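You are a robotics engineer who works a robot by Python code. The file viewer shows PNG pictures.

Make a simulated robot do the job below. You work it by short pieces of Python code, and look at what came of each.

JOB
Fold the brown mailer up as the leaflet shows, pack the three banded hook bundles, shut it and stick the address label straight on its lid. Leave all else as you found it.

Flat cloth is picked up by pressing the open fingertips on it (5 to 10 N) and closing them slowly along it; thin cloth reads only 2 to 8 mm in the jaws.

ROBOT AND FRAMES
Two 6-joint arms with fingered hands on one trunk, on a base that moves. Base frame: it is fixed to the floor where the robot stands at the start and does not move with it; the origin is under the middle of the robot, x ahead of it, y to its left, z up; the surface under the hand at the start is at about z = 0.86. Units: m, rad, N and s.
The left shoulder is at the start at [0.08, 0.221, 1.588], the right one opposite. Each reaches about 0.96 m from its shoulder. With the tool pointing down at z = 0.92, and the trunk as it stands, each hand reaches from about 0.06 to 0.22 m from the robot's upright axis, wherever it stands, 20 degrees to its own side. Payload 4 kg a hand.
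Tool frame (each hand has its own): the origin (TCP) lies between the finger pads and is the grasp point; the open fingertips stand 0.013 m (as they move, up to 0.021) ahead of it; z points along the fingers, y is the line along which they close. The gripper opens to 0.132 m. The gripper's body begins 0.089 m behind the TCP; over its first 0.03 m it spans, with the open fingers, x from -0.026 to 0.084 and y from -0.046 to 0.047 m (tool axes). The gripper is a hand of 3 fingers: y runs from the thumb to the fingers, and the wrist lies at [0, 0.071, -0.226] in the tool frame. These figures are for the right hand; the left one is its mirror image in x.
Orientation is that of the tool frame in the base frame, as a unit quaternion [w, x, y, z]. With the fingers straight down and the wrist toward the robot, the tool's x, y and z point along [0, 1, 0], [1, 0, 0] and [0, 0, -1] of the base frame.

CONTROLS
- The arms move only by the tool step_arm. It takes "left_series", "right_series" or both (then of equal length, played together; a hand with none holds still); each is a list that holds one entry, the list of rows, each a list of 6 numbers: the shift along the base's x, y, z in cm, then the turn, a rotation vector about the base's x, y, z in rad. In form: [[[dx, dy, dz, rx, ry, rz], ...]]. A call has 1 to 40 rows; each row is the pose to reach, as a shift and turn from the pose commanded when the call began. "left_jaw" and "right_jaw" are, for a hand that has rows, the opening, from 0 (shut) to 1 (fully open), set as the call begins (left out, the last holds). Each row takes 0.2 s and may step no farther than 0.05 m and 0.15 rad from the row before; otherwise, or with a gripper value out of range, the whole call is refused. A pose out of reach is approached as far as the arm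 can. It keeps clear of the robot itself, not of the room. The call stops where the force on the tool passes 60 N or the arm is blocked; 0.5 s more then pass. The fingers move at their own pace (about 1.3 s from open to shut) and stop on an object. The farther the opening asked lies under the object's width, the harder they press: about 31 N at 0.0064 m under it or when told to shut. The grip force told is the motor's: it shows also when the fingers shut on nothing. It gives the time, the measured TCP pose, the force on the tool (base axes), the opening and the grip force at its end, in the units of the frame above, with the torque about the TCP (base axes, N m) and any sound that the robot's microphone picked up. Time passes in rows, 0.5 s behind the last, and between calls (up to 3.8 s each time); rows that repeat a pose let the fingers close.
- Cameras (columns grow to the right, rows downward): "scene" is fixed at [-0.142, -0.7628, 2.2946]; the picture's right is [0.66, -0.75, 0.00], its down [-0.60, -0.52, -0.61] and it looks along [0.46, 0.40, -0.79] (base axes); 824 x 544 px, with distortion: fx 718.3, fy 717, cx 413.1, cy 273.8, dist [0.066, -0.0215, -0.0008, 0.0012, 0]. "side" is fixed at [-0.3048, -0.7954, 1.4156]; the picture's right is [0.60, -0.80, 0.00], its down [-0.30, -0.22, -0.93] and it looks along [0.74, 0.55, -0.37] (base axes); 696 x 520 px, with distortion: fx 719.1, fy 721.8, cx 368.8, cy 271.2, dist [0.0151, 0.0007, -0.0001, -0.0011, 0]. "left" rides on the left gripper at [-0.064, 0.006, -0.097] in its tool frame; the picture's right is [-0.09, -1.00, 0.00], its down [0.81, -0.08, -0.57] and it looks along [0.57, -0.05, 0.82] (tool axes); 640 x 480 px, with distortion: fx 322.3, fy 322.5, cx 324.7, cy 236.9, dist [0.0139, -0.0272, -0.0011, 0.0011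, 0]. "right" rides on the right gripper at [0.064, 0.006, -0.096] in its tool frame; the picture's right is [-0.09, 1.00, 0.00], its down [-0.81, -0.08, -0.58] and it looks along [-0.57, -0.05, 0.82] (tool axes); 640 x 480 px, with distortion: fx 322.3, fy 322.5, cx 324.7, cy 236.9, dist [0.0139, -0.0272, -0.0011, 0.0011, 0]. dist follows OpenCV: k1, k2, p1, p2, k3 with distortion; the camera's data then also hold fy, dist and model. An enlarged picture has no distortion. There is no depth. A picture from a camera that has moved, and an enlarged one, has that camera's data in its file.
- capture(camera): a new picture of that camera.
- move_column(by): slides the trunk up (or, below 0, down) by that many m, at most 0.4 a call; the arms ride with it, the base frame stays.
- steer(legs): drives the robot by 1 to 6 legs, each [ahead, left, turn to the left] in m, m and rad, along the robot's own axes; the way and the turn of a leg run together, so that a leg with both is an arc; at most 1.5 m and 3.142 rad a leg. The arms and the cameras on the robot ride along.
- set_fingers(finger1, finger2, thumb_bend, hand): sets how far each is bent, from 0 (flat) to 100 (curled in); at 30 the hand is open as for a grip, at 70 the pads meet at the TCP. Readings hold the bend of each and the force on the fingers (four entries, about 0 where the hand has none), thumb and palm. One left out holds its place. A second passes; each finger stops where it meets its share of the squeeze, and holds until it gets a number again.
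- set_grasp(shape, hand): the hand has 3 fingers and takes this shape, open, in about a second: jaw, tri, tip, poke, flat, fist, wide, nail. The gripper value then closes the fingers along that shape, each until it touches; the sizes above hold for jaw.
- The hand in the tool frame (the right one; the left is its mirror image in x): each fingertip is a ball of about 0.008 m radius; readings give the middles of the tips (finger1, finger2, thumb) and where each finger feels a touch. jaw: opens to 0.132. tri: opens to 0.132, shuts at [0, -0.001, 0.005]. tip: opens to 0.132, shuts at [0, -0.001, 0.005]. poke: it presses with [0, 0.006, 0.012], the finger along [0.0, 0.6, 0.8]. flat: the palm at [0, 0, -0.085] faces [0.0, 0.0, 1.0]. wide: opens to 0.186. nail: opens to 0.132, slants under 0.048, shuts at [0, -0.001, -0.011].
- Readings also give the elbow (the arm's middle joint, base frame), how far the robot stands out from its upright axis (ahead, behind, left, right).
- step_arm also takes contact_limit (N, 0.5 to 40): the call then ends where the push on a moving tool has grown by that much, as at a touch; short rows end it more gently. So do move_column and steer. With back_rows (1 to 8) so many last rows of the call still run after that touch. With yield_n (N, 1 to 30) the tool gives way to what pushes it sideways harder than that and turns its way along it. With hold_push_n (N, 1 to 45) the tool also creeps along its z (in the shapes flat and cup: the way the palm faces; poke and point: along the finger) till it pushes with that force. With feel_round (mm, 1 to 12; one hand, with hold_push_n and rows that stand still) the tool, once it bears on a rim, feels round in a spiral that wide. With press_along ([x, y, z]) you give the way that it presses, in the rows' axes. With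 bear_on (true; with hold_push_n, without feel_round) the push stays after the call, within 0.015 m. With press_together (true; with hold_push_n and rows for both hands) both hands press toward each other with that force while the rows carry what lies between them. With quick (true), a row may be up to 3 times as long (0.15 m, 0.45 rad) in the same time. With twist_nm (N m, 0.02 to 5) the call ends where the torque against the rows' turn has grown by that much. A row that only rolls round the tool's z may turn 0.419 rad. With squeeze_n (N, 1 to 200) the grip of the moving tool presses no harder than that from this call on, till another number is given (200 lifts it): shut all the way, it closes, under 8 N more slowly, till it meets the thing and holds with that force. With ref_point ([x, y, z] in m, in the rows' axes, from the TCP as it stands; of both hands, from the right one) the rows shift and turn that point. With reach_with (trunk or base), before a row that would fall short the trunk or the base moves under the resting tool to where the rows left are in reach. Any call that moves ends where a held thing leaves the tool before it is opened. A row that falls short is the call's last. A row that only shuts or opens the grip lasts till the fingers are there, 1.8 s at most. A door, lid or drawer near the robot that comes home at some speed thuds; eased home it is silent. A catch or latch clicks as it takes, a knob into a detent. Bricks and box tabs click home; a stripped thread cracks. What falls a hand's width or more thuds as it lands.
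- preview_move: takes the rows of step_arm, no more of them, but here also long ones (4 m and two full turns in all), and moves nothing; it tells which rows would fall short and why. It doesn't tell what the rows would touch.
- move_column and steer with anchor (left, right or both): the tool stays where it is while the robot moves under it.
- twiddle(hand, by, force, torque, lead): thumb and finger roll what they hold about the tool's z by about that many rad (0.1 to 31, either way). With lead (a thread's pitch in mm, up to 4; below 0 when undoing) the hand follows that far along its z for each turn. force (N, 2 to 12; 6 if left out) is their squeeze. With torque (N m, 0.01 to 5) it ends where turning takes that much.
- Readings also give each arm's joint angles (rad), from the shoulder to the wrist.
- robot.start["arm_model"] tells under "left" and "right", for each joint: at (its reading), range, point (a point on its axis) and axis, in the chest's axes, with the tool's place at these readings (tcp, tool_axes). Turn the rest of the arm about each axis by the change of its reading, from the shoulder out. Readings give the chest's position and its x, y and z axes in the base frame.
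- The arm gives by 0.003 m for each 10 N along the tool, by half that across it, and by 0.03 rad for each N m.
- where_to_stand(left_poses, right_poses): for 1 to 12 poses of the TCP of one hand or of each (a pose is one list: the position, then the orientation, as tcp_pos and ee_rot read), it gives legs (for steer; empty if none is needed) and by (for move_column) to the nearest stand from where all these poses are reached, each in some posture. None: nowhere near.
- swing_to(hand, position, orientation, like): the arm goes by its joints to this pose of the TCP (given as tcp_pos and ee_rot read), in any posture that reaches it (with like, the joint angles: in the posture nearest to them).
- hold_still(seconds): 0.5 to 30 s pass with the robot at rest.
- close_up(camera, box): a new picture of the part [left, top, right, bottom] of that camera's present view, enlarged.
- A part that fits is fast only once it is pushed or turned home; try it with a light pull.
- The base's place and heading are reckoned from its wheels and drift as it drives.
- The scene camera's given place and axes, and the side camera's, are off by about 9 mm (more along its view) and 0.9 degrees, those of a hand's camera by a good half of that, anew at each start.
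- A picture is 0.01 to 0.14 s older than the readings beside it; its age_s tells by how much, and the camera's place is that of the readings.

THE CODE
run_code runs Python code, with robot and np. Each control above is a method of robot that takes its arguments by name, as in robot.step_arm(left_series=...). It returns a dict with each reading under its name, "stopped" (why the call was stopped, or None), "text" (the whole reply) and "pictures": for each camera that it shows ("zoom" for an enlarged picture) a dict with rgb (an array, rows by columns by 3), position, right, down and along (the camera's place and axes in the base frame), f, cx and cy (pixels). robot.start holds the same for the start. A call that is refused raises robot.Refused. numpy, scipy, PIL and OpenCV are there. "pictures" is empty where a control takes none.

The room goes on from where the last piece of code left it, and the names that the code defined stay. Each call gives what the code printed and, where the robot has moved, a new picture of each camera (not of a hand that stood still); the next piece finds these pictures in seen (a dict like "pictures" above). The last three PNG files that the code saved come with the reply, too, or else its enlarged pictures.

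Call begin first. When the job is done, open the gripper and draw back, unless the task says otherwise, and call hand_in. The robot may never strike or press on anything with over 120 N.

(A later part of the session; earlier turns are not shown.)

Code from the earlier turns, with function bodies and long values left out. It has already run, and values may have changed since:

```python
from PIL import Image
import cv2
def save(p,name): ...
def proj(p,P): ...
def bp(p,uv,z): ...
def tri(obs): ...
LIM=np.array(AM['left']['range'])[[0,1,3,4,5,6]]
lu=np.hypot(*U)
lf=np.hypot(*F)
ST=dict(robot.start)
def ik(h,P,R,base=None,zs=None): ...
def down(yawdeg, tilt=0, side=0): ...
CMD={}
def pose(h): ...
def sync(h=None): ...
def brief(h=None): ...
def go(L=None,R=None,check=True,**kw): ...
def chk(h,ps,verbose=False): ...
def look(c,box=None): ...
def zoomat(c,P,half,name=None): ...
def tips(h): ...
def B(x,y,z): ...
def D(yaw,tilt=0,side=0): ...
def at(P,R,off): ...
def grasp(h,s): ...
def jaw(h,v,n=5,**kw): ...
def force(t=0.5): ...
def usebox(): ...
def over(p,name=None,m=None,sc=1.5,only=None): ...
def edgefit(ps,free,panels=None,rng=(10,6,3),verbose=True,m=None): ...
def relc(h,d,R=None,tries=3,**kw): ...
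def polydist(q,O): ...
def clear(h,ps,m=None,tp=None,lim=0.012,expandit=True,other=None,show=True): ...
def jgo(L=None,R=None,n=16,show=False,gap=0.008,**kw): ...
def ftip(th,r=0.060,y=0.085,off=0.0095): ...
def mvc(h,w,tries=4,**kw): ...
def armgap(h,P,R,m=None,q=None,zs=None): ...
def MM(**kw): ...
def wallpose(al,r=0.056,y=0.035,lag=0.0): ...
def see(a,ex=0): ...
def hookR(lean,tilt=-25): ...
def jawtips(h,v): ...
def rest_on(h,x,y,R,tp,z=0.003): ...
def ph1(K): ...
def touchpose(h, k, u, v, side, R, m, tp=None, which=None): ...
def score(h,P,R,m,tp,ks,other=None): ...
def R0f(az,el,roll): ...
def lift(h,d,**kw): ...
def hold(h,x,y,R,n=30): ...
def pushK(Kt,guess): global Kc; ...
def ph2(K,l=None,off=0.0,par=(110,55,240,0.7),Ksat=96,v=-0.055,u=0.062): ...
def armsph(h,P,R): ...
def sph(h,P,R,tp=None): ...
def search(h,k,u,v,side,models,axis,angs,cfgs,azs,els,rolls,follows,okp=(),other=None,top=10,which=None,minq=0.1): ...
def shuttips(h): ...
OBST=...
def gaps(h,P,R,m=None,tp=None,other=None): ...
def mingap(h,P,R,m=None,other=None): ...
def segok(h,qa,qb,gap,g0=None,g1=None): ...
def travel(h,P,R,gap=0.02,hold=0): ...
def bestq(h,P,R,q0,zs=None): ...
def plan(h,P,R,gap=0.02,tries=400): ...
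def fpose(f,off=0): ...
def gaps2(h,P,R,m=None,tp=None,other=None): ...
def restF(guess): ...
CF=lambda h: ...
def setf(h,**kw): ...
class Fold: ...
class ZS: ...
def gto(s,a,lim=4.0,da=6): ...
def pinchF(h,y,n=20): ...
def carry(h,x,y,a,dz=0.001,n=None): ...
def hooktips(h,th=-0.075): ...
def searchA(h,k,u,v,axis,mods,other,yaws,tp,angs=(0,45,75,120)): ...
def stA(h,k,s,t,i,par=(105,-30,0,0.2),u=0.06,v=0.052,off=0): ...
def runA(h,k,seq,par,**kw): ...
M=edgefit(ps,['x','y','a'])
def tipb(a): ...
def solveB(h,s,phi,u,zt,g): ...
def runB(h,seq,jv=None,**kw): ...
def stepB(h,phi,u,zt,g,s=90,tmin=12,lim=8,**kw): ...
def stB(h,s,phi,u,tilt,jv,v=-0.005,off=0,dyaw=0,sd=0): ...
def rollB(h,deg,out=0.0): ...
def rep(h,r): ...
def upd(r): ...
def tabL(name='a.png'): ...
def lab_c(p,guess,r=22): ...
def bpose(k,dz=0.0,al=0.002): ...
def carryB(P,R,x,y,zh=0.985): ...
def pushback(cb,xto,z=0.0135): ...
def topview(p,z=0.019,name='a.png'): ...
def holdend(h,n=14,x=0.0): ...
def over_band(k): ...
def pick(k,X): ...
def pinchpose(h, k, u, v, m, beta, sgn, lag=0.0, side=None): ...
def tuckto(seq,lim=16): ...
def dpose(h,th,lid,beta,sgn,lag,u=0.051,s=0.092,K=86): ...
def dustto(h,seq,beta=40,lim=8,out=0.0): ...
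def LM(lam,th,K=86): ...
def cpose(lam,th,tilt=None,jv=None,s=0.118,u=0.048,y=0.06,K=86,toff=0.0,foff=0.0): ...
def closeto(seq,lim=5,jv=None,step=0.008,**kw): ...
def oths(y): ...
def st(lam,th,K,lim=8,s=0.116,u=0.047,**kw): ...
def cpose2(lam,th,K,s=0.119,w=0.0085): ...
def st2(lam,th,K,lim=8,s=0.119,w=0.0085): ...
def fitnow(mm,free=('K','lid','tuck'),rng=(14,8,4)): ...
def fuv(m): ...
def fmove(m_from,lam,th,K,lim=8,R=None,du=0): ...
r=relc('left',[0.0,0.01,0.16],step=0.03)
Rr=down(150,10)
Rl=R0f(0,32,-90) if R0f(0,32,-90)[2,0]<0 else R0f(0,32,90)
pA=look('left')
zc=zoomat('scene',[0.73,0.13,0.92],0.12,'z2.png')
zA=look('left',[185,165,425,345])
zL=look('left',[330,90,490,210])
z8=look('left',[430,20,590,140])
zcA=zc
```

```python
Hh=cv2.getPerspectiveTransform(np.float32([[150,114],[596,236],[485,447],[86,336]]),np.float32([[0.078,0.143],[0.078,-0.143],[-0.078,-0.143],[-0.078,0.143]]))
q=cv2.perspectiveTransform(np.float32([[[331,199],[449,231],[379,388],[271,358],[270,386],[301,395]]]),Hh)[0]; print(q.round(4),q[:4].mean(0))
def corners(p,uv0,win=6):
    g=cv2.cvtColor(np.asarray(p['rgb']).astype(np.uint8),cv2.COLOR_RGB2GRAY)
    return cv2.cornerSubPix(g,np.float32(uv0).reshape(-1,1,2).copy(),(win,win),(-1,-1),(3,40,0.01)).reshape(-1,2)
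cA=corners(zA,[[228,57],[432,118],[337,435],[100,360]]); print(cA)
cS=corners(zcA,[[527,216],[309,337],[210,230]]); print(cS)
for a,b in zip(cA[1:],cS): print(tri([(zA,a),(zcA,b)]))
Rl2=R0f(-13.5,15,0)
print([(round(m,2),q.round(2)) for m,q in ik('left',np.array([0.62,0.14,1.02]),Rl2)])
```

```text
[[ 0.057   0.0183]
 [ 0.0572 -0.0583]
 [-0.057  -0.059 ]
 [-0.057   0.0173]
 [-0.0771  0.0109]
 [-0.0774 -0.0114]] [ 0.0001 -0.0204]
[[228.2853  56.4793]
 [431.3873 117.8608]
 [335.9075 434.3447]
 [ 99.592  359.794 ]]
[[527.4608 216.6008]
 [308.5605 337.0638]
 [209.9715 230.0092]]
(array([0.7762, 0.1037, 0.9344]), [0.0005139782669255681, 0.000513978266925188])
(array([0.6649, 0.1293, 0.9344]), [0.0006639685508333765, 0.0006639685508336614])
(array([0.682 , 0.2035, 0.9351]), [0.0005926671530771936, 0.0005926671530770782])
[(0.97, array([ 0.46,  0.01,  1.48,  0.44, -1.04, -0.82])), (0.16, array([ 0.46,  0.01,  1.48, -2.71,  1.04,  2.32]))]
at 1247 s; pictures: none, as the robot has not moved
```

```python
LC=bp(zA,cA,0.9345); print(LC.round(4))
ex=((LC[0]-LC[3])+(LC[1]-LC[2]))/2; LL=np.linalg.norm(ex); ex/=LL; ey=np.array([-ex[1],ex[0],0]); N0=(LC[2]+LC[3])/2
print(LL,np.degrees(np.arctan2(ex[1],ex[0])),N0,np.linalg.norm(LC[2]-LC[3]))
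toL=lambda P:np.array([(P-N0)@ex,(P-N0)@ey,P[2]]).round(4)
for a,b in [((396,371),(374,330)),((401,346),(387,322)),((97,278),(243,192)),((499,76),(604,222)),((432,349),(406,330)),((405,387),(414,439))]:
    X,e=tri([(zA,a),(zcA,b)]); print(toL(X),np.round(e,4))
import inspect
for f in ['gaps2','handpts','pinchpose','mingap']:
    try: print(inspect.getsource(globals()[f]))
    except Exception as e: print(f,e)
```

```text
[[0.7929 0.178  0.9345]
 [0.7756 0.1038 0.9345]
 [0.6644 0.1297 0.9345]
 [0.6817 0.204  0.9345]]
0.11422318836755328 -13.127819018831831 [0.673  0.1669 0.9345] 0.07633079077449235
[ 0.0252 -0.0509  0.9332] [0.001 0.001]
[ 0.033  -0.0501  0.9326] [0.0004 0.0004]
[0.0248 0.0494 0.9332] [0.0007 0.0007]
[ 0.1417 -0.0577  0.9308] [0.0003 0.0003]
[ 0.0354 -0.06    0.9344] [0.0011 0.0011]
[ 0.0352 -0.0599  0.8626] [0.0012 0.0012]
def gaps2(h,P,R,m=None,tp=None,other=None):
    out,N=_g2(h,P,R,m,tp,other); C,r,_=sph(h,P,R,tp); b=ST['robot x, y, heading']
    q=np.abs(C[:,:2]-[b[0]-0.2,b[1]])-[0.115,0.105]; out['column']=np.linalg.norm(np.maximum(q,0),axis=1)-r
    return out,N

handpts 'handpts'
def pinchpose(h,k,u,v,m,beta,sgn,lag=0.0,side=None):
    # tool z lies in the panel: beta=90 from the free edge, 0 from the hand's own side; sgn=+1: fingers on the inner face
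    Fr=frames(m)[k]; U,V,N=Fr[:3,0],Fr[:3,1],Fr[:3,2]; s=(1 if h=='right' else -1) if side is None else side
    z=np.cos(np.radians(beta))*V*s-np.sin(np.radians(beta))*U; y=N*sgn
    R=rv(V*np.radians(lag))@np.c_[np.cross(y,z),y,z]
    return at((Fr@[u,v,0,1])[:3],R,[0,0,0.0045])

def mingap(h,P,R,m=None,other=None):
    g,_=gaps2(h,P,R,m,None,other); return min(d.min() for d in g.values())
at 1247 s; pictures: none, as the robot has not moved
```

```python
print(lu,lf,LIM)
AZ=np.degrees(np.arctan2(ex[1],ex[0]))
Rg=R0f(AZ,0,0); Pg,_=at(N0+0.012*ex,Rg,[0,-0.0005,0.0045])
print(Rg.round(2),[(round(m,2),q.round(2)) for m,q in ik('left',Pg,Rg)])
for jv in (0.0,0.25):
    C,rr,N=sph('left',Pg,Rg,jawtips('left',jv))
    print(jv,'lowest',(C[:,2]-rr).min().round(3),N[(C[:,2]-rr).argmin()])
for base,zs in [((0,-0.2,0),1.588),((-0.1,-0.2,0),1.588),((-0.1,-0.25,0),1.55),((-0.12,-0.3,0),1.5)]:
    Rp=R0f(1.5,20,0); Pp=B(-0.04,-0.02,0.113)
    print(base,zs,'L',[(round(m,2),q.round(2)) for m,q in ik('left',Pp,Rp,base,zs)][:1])
    for yaw,t in ((90,20),(180,-10),(135,10)):
        print('    R',yaw,[(round(m,2),q.round(2)) for m,q in ik('right',B(0.047,-0.02,0.09),D(yaw,t),base,zs)][:1])
```

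```text
0.3769204160031664 0.34410463524922186 [[-1.8675  1.8675]
 [-1.1519  2.1642]
 [ 0.25    2.5656]
 [-2.8623  2.8623]
 [-2.0071  2.0071]
 [-3.002   3.002 ]]
[[ 0.23  0.    0.97]
 [ 0.97  0.   -0.23]
 [ 0.    1.    0.  ]] [(0.09, array([ 0.48,  0.47,  0.34,  1.44, -0.53, -1.93])), (0.09, array([ 0.48,  0.47,  0.34, -1.7 ,  0.53,  1.22]))]
0.0 lowest 0.883 th_p
0.25 lowest 0.872 th_p
(0, -0.2, 0) 1.588 L [(0.84, array([-1.02, -0.31,  1.69, -0.49, -1.15,  1.2 ]))]
    R 90 [(0.3, array([-0.5 ,  0.23,  1.32, -0.31, -1.71, -1.11]))]
    R 180 [(0.75, array([-0.66, -0.  ,  1.53, -0.64, -0.87, -2.25]))]
    R 135 [(0.57, array([-0.59,  0.23,  1.32, -0.51, -1.44, -1.75]))]
(-0.1, -0.2, 0) 1.588 L [(0.96, array([-0.75, -0.14,  1.55, -0.41, -1.05,  0.92]))]
    R 90 [(0.48, array([-0.42,  0.54,  0.85, -0.32, -1.53, -1.14]))]
    R 180 [(0.64, array([-0.53,  0.23,  1.24, -0.57, -0.75, -2.36]))]
    R 135 [(0.64, array([-0.49,  0.51,  0.89, -0.52, -1.26, -1.77]))]
(-0.1, -0.25, 0) 1.55 L [(0.81, array([-0.62, -0.25,  1.75, -0.34, -1.1 ,  0.74]))]
    R 90 [(0.38, array([-0.5 ,  0.59,  0.88, -0.31, -1.63, -1.09]))]
    R 180 [(0.68, array([-0.62,  0.3 ,  1.26, -0.59, -0.87, -2.33]))]
    R 135 [(0.64, array([-0.56,  0.58,  0.89, -0.52, -1.36, -1.74]))]
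(-0.12, -0.3, 0) 1.5 L [(0.64, array([-0.43, -0.28,  1.93, -0.24, -1.18,  0.49]))]
    R 90 [(0.33, array([-0.55,  0.74,  0.77, -0.3 , -1.68, -1.05]))]
    R 180 [(0.68, array([-0.67,  0.43,  1.21, -0.59, -0.97, -2.33]))]
    R 135 [(0.52, array([-0.62,  0.73,  0.77, -0.52, -1.41, -1.71]))]
at 1247 s; pictures: none, as the robot has not moved
```

```python
jaw('left',0.2,7,squeeze_n=200)
Rg=R0f(AZ,2,0); Pg,_=at(N0+0.012*ex,Rg,[0,-0.0005,0.0045])
travel('left',Pg-0.07*ex+[0,0,0.13],Rg)
r=upd(robot.move_column(by=-0.08)); sync('left'); sync('right'); print(r['stopped'],ST['chest position'])
print([(round(m,2),q.round(2)) for m,q in ik('left',Pg,Rg)])
ws=[(Pg-0.05*ex,Rg),(Pg-0.035*ex,Rg)]
clear('left',ws+[(Pg,Rg)],lim=0.03)
go(L=ws,step=0.02,hold=2,quiet=True); brief()
pB=look('left'); 
im=np.asarray(pB['rgb']).astype(np.uint8).copy()
for u in proj(pB,LC): cv2.circle(im,tuple(int(round(x)) for x in u),3,(255,0,0),1)
Image.fromarray(cv2.resize(im,None,fx=1.5,fy=1.5,interpolation=cv2.INTER_CUBIC)).save('a.png')
```

```text
None [0.0026, -0.1981, 1.5081]
[(0.84, array([ 0.48,  0.19,  1.09,  0.78, -0.75, -1.15])), (0.51, array([ 0.48,  0.19,  1.09, -2.36,  0.75,  1.99]))]
left gaps: table 16mm(th_p@6/14), disp -8mm(th_d@12/14)
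L p [0.6455 0.1729 0.9347] z [ 0.97 -0.23 -0.04] y [ 0.04 -0.01  1.  ] F [-0.2, 0.6, 0.8] op 0.0261 fing [0.0, 0.1, 0.0, 0.0, 0.1, 0.0]
R p [ 0.401  -0.5012  1.0713] z [-0.15  0.09 -0.98] y [-0.85  0.49  0.17] F [0.5, 0.4, -0.4] op 0.0591 fing [0.1, 0.0, 0.0, 0.0, 0.0, 0.0]
at 1257 s; pictures: scene, right, left, side, a.png
```

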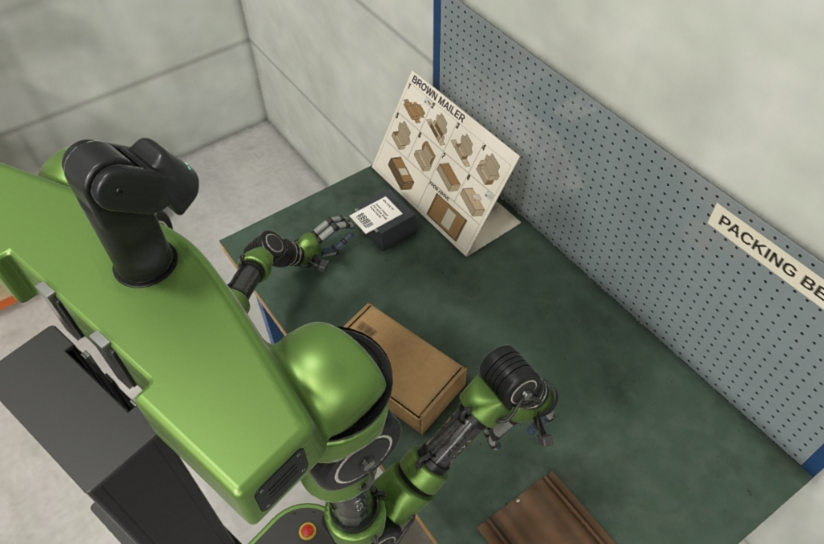

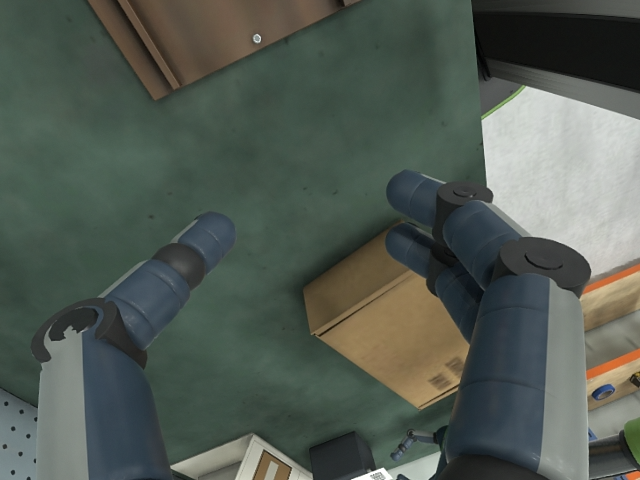

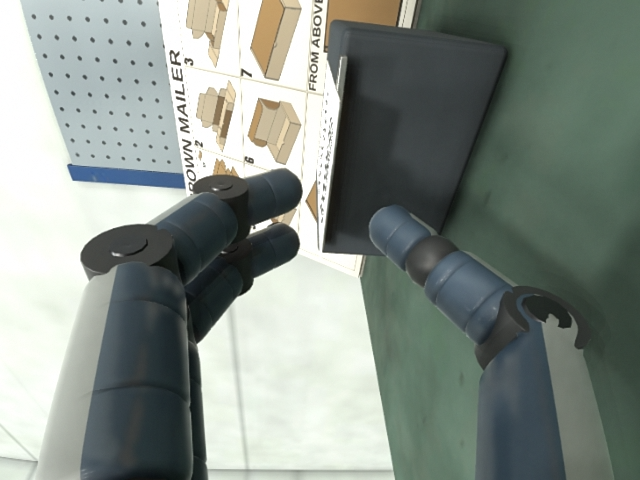

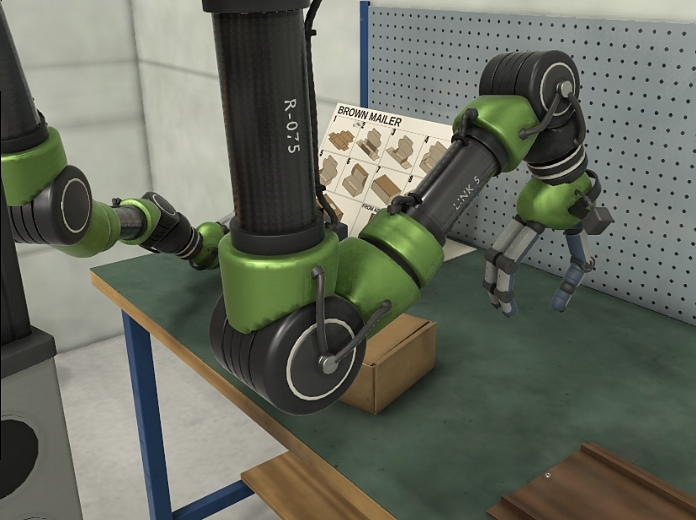

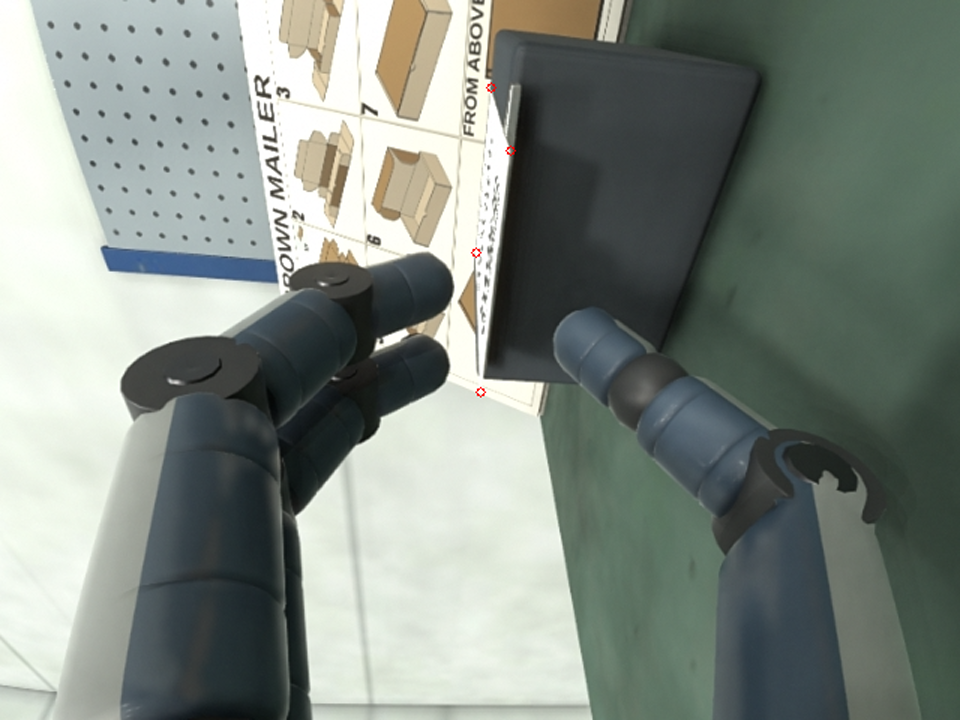

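```python
print(ST['right_elbow'],ST['left_elbow'])
c=N0+0.0885*ex; OBST['disp']=((c[0],c[1]),(0.054,0.06),0.934)
r=go(L=[(Pg,Rg)],step=0.006,hold=2,contact_limit=3,quiet=True); rep('left',r)
print([toL(t) for t in tips('left')])
z=look('left',[220,100,460,280]); im=np.asarray(z['rgb']).astype(np.uint8).copy()
for u in proj(z,LC): cv2.circle(im,tuple(int(round(x)) for x in u),3,(255,0,0),1)
Image.fromarray(im).save('a.png'); zc=zoomat('scene',[0.71,0.15,0.93],0.1,'z2.png')
```

```text
[0.0844, -0.4204, 1.131] [0.149, 0.0614, 1.1398]
op 0.0261 F [-0.4  0.   0.3] T [0.0, -0.01, -0.01] [0.1, 0.1, 0.1, 0.0, 0.0, 0.1]  
[array([ 0.0128, -0.0118,  0.9549]), array([0.0132, 0.0116, 0.9547]), array([ 0.0107, -0.0002,  0.9127])]
at 1259 s; pictures: scene, left, side, a.png, z2.png
```

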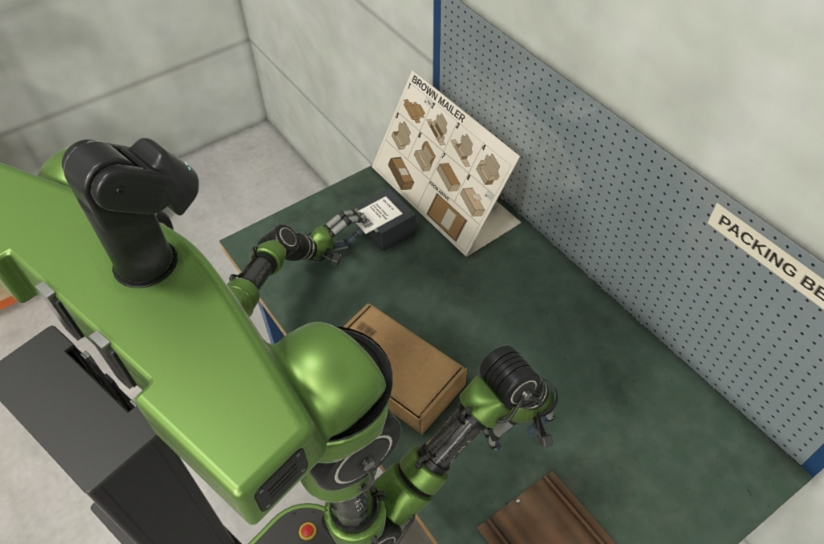

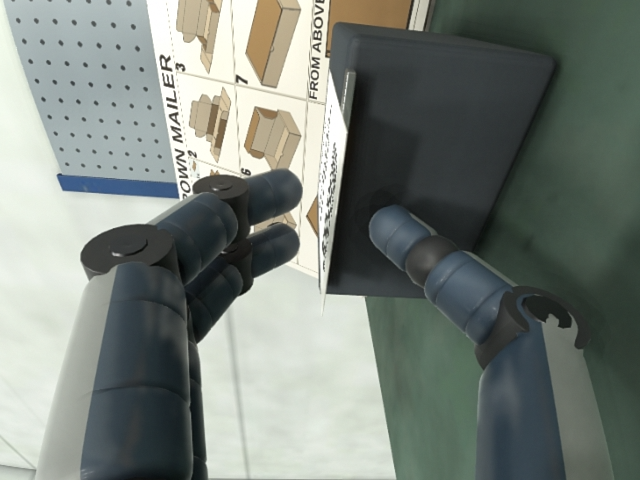

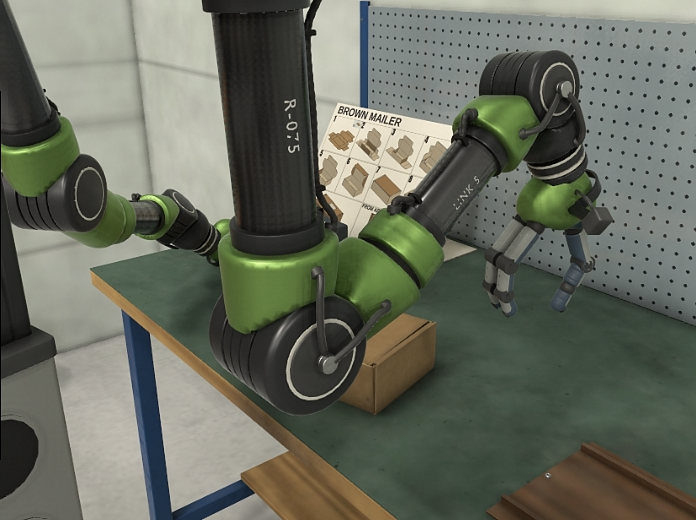

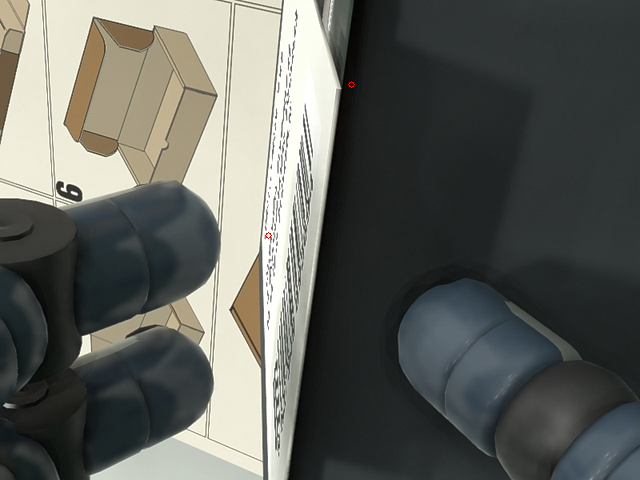

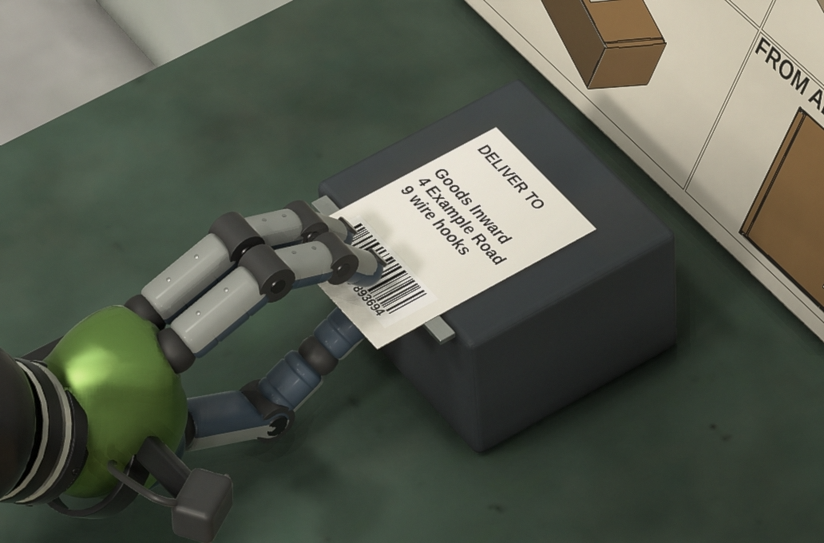

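```python
r=go(L=[(Pg+[0,0,0.0017],Rg)],step=0.006,hold=1,quiet=True)
r=jaw('left',0.0,9,squeeze_n=10); rep('left',r); print(ST['left_grip_force'],ST['left_fingertips'],ST.get('left_touch'))
print([toL(t) for t in tips('left')])
z=look('left',[220,100,460,280]); save(z,'a.png'); zc=zoomat('scene',[0.71,0.15,0.93],0.1,'z2.png')
```

```text
op 0.0001 F [-0.   0.   0.1] T [0.0, -0.02, 0.0] [4.3, 5.5, 0.1, 0.0, 9.5, 0.0]  
9.6 [[-0.0115, 0.0081, 0.0049], [0.0118, 0.0073, 0.0046], [0.0005, -0.0064, 0.0035]] [[-0.0123, 0.0015, 0.0053], [0.0109, 0.0009, 0.0052], [0.0005, 0.0011, 0.0047]]
[array([ 0.0126, -0.0124,  0.9424]), array([0.0122, 0.0109, 0.9417]), array([ 0.0107, -0.0004,  0.928 ])]
at 1263 s; pictures: scene, left, side, a.png, z2.png
```

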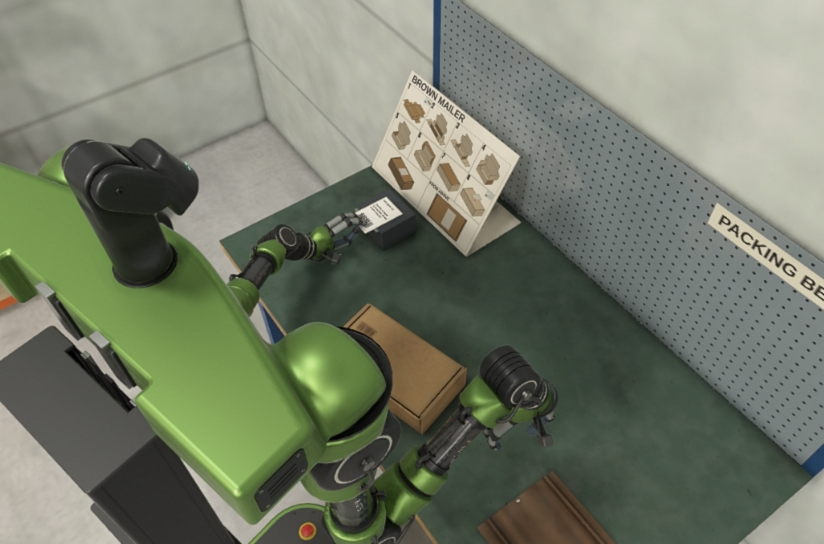

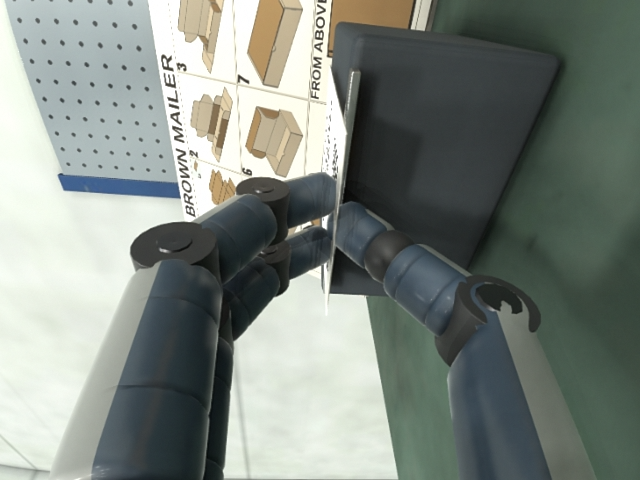

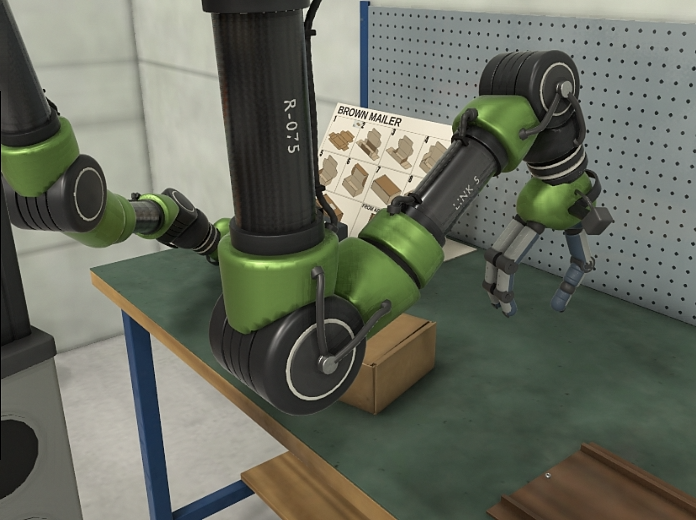

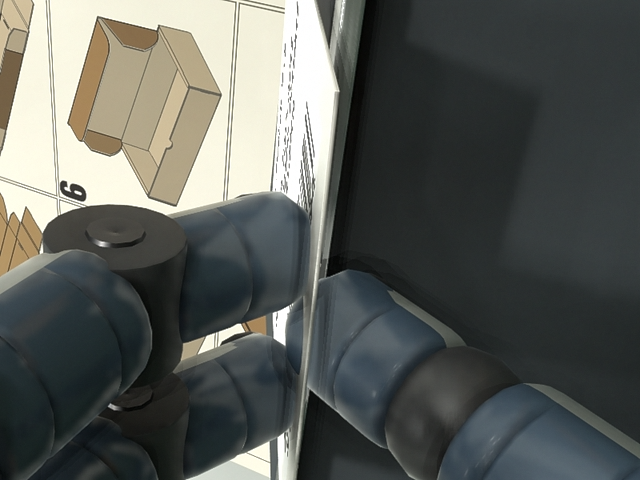

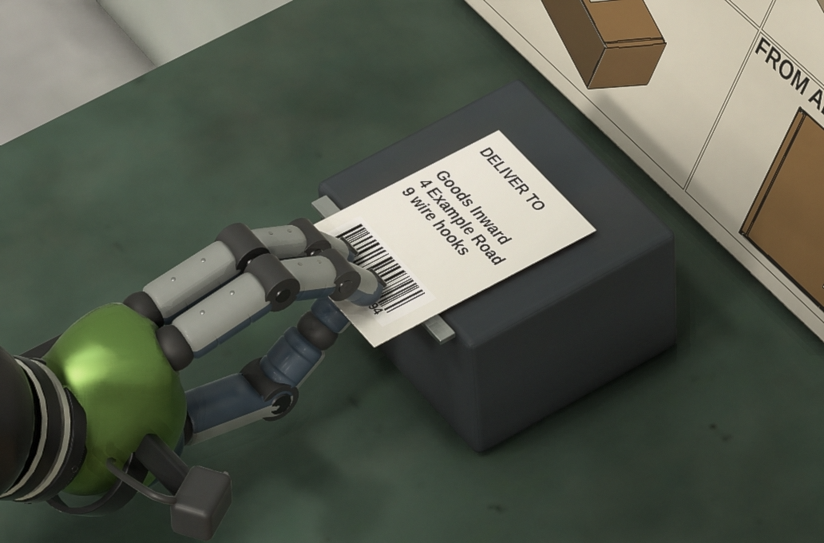

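```python
P0=CMD['left'][0]
r=go(L=[(P0+[0,0,0.008]-0.002*ex,Rg)],step=0.003,hold=1,contact_limit=4,quiet=True); rep('left',r)
r=go(L=[(P0+[0,0,0.04]-0.01*ex,Rg)],step=0.008,hold=2,quiet=True); rep('left',r)
z=look('left',[180,20,500,340]); save(z,'a.png'); zc=zoomat('scene',[0.71,0.15,0.96],0.1,'z2.png')
```

```text
op 0.0001 F [-0.6  0.8 -0.3] T [-0.01, 0.02, 0.01] [4.5, 5.3, 0.0, 0.0, 9.7, 0.0]  
op 0.0001 F [-0.2  0.3  0.4] T [-0.04, 0.0, 0.0] [4.5, 5.1, 0.1, 0.1, 9.7, 0.0]
at 1265 s; pictures: scene, left, side, a.png, z2.png
```

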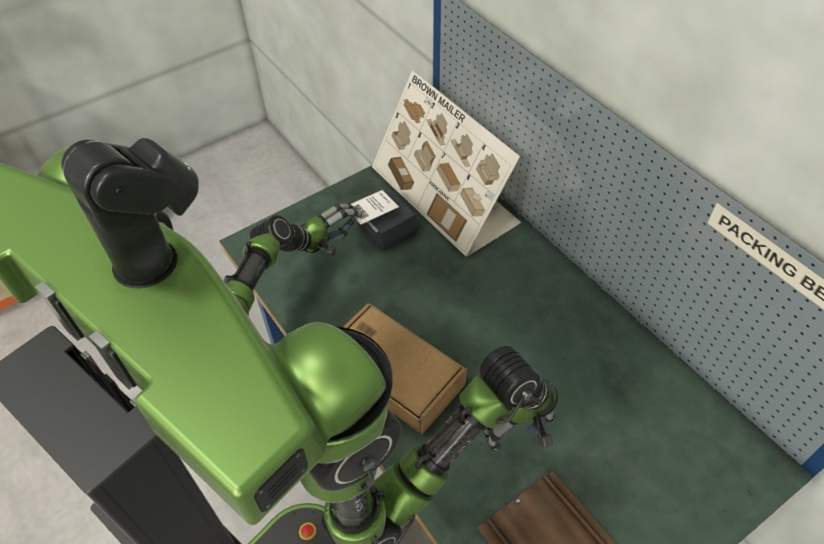

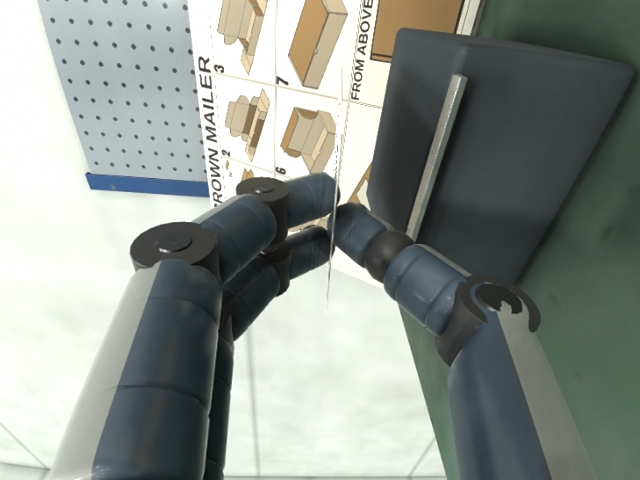

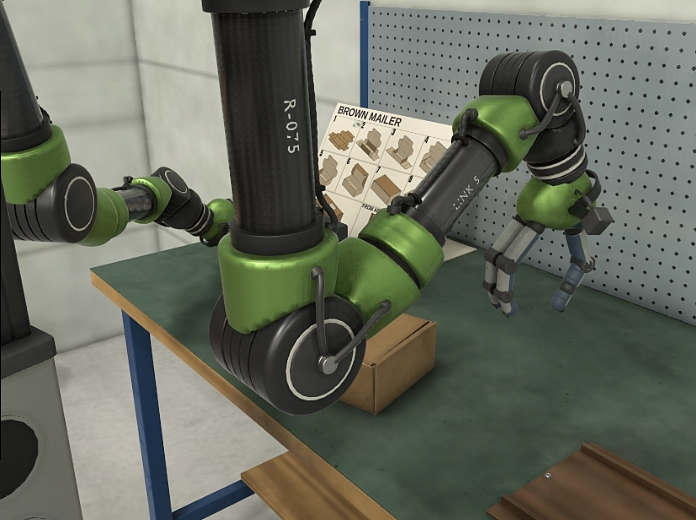

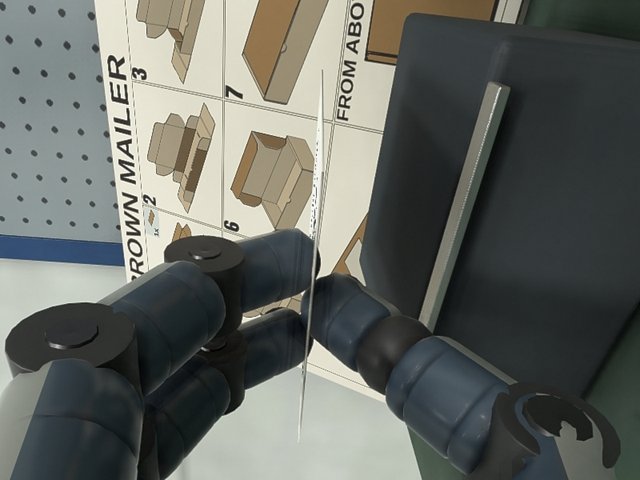

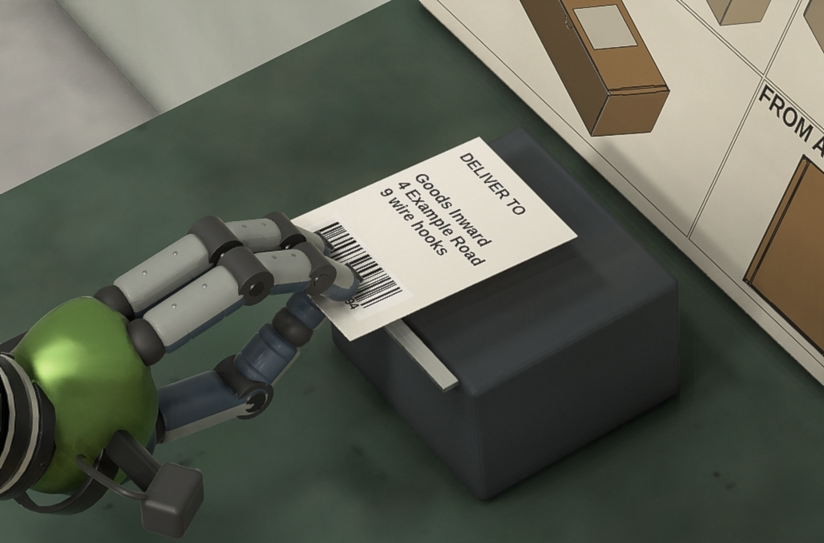

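```python
r=upd(robot.move_column(by=0.08)); sync('left'); sync('right'); print(r['stopped'],ST['chest position'],ST['left_finger forces'])
zb=zoomat('scene',B(0,0,0.05),0.2); zs=zoomat('side',B(0,0,0.05),0.2); pr=look('right')
m4=edgefit([zb,zs,pr],['x','y','a','F','K','lid'],m=M,panels=['lid','F','sR','K','sL'],rng=(5,3))
over(zb,'z1.png',m4,only=['lid','F','sR','sL','tR','tL','K'])
Rp=R0f(1.5,12,0); Pp=B(-0.045,-0.02,0.165)
ws=[(np.array([0.56,0.10,1.06]),R0f(-10,6,0)),(np.array([0.45,-0.05,1.05]),R0f(-3,10,0)),(Pp,Rp)]
print(chk('left',ws,True)); clear('left',ws,lim=0.05)
```

```text
None [0.0026, -0.1997, 1.5864] [4.2, 5.1, 0.0, 0.0, 9.3, 0.0]
{'x': 0.44, 'y': -0.1665, 'a': 1.8, 'F': 86.7, 'K': 90.1, 'lid': 91.6} n [51, 95, 130] med 0.49
left margin 0.59 jump 0.26 worst [-0.36 -0.55  1.98 -0.29 -0.77  0.46] end [-1.11 -0.36  1.8  -0.64 -1.21  1.3 ]
True
left gaps: F 48mm(th_p@59/60), lid 48mm(th_p@59/60), tuck 49mm(th_p@59/60), column 32mm(arm@27/60)
at 1267 s; pictures: scene, right, left, side, z1.png
```

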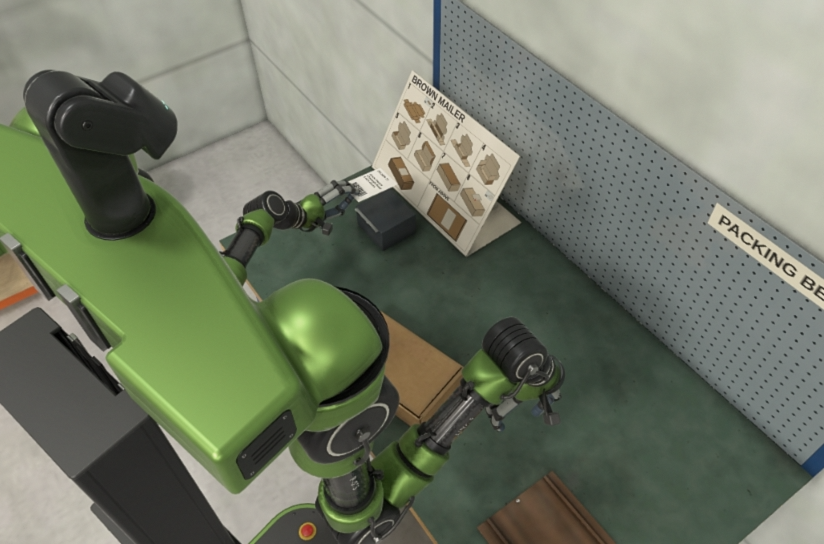

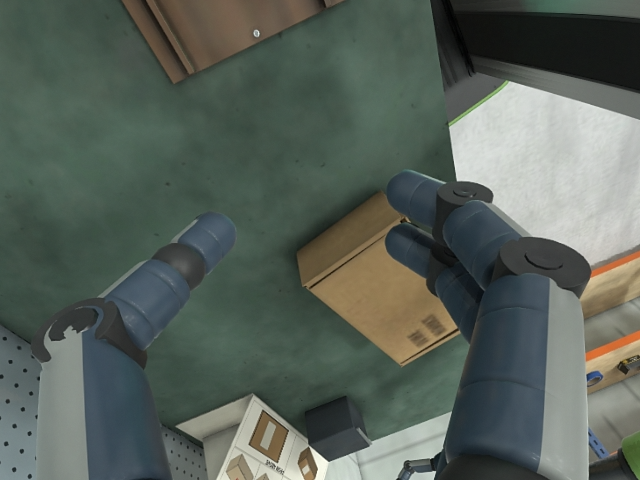

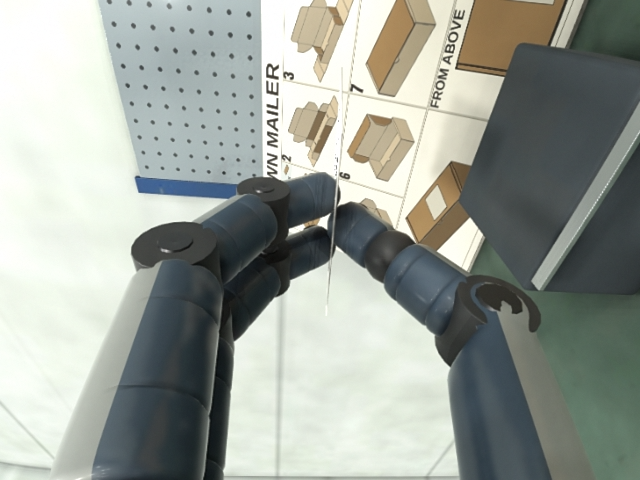

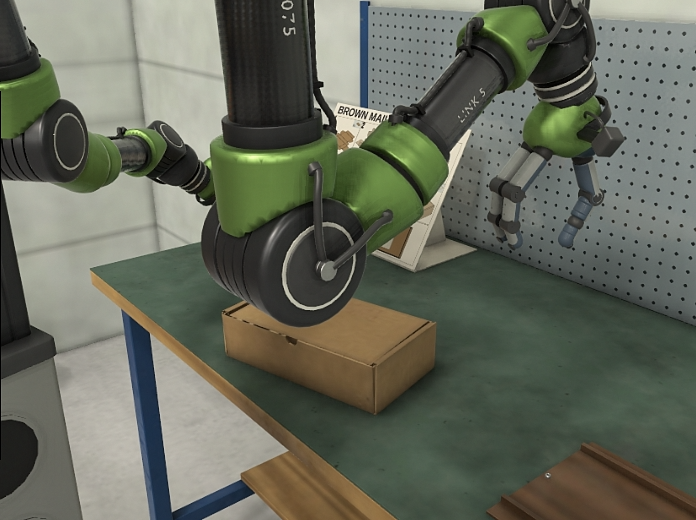

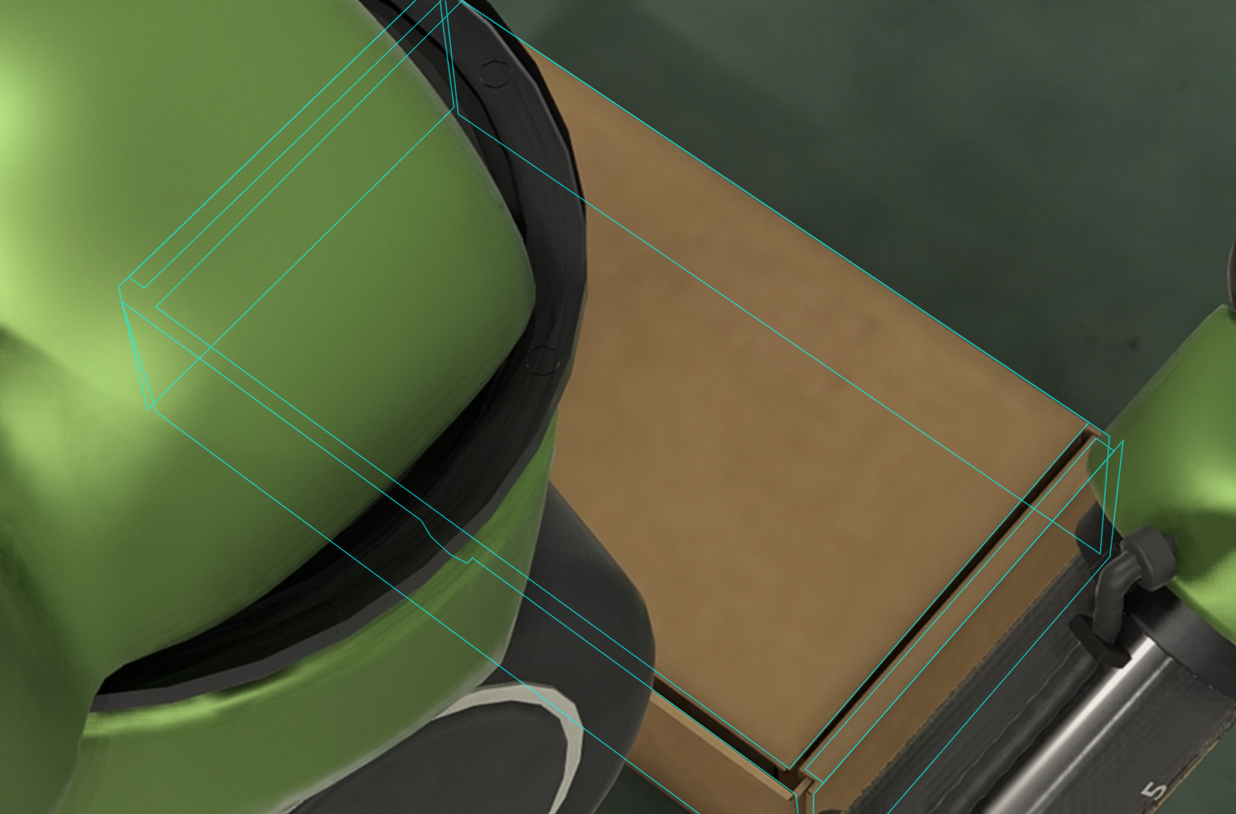

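```python
M.update(x=0.4397,y=-0.1667,a=1.7,F=86.5,K=90,lid=91); usebox()
r=upd(robot.steer(legs=[[-0.10,0,0]])); sync('left'); sync('right'); print(r['stopped'],ST['robot x, y, heading'],ST['left_finger forces'])
Rp=R0f(1.7,12,0); Pp=B(-0.045,-0.02,0.165)
ws=[(np.array([0.47,0.02,1.05]),R0f(-5,8,0)),(Pp,Rp)]
print(chk('left',ws,True)); 
if clear('left',ws,lim=0.05)>0.02: go(L=ws,step=0.025,hold=2,quiet=True)
brief()
zb=zoomat('scene',B(0,0,0.09),0.2,'z1.png')
```

```text
None [-0.099, -0.2003, -0.002] [4.5, 5.0, 0.1, 0.1, 9.7, 0.1]
left margin 0.78 jump 0.18 worst [-0.27 -0.31  1.79 -0.21 -0.79  0.32] end [-0.8  -0.2   1.68 -0.55 -1.06  1.  ]
True
left gaps: F 48mm(th_p@50/51)
L p [ 0.3938 -0.1881  1.0257] z [ 0.98  0.03 -0.2 ] y [0.2  0.   0.98] F [0.5, -0.1, 0.2] op 0.0001 fing [4.0, 4.8, 0.1, 0.0, 8.9, 0.1]
R p [ 0.2999 -0.5034  1.1517] z [-0.15  0.09 -0.98] y [-0.85  0.49  0.18] F [0.5, -1.6, -0.7] op 0.0591 fing [0.0, 0.0, 0.0, 0.0, 0.0, 0.0]
at 1273 s; pictures: scene, right, left, side, z1.png
```

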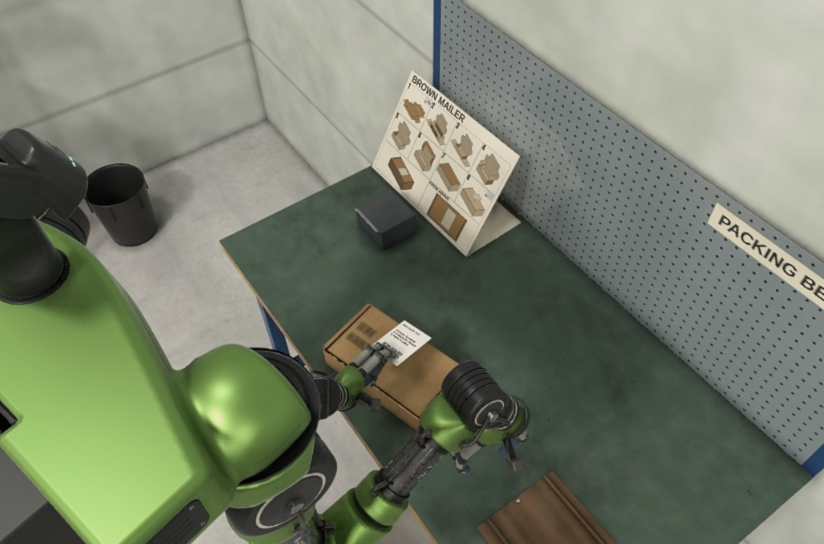

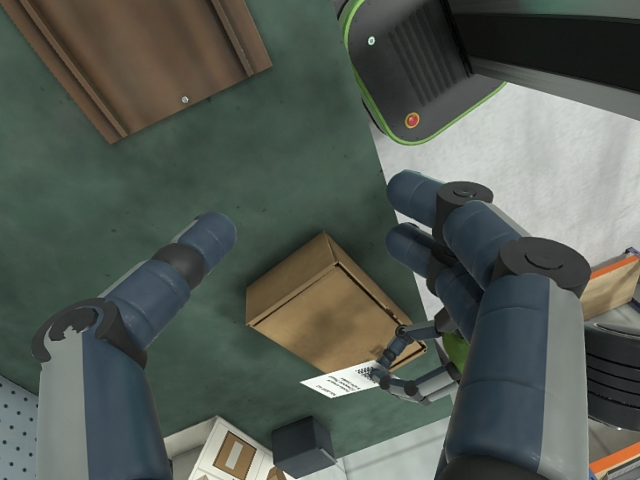

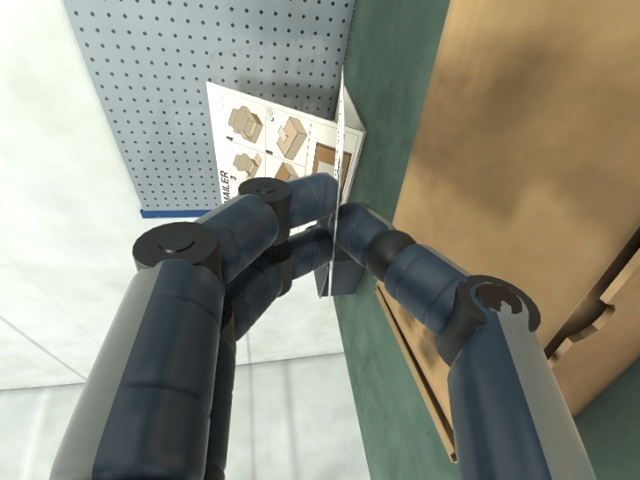

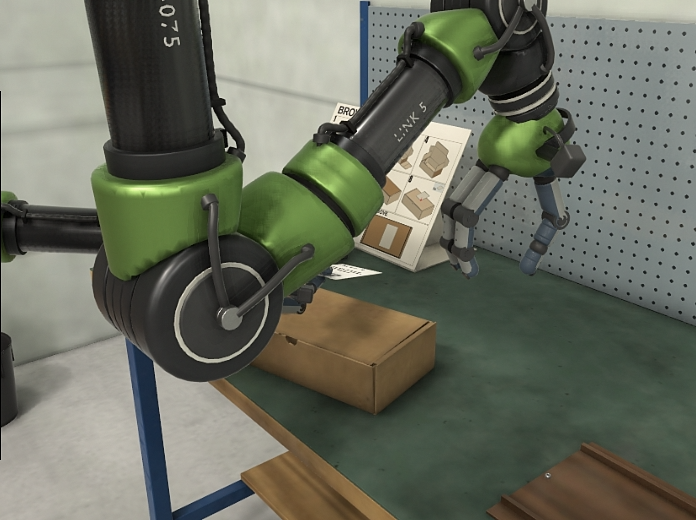

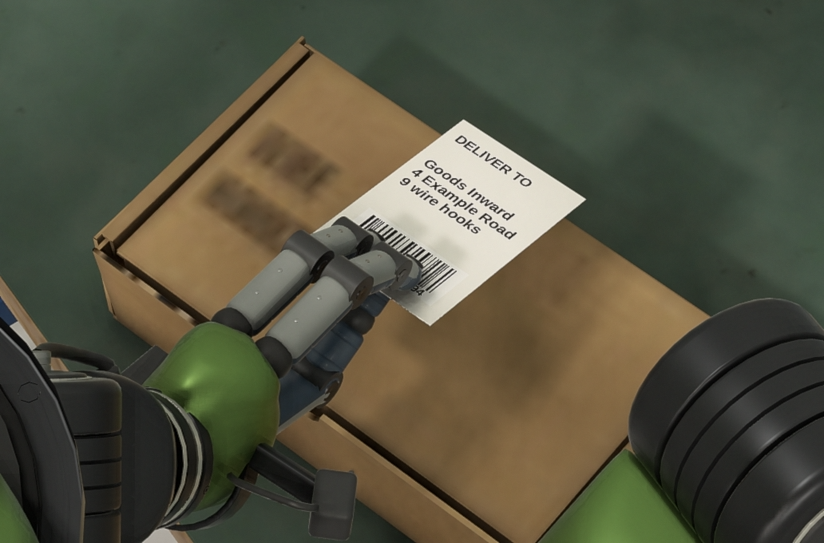

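```python
Pl,Rl=pose('left'); Cc=Pl+Rl@[0,-0.003,0.05]
zr=zoomat('right',Cc,0.09,'z2.png'); zs=zoomat('side',Cc,0.08,'z3.png')
pr=zoomat('right',B(0,0,0.05),0.17); pl=look('left')
mh=edgefit([pr],['x','y','a'],m=M,panels=['lid','F','sR','K','sL'],rng=(8,5,3))
ml=edgefit([pl],['x','y','a'],m=M,panels=['lid','F','K','tL'],rng=(5,3))
ms=edgefit([zb,zoomat('side',B(0,0,0.05),0.2)],['x','y','a'],m=M,panels=['lid','F','sR','K','sL'],rng=(5,3))
over(pr,'z1.png',mh,only=['lid','F','sR','sL','tR','tL','K']);
```

```text
{'x': 0.4422, 'y': -0.1672, 'a': 1.4} n [108] med 0.95
{'x': 0.4385, 'y': -0.1602, 'a': 1.9} n [71] med 0.14
{'x': 0.44, 'y': -0.168, 'a': 1.8} n [133, 63] med 0.46
at 1273 s; pictures: z2.png, z3.png, z1.png
```

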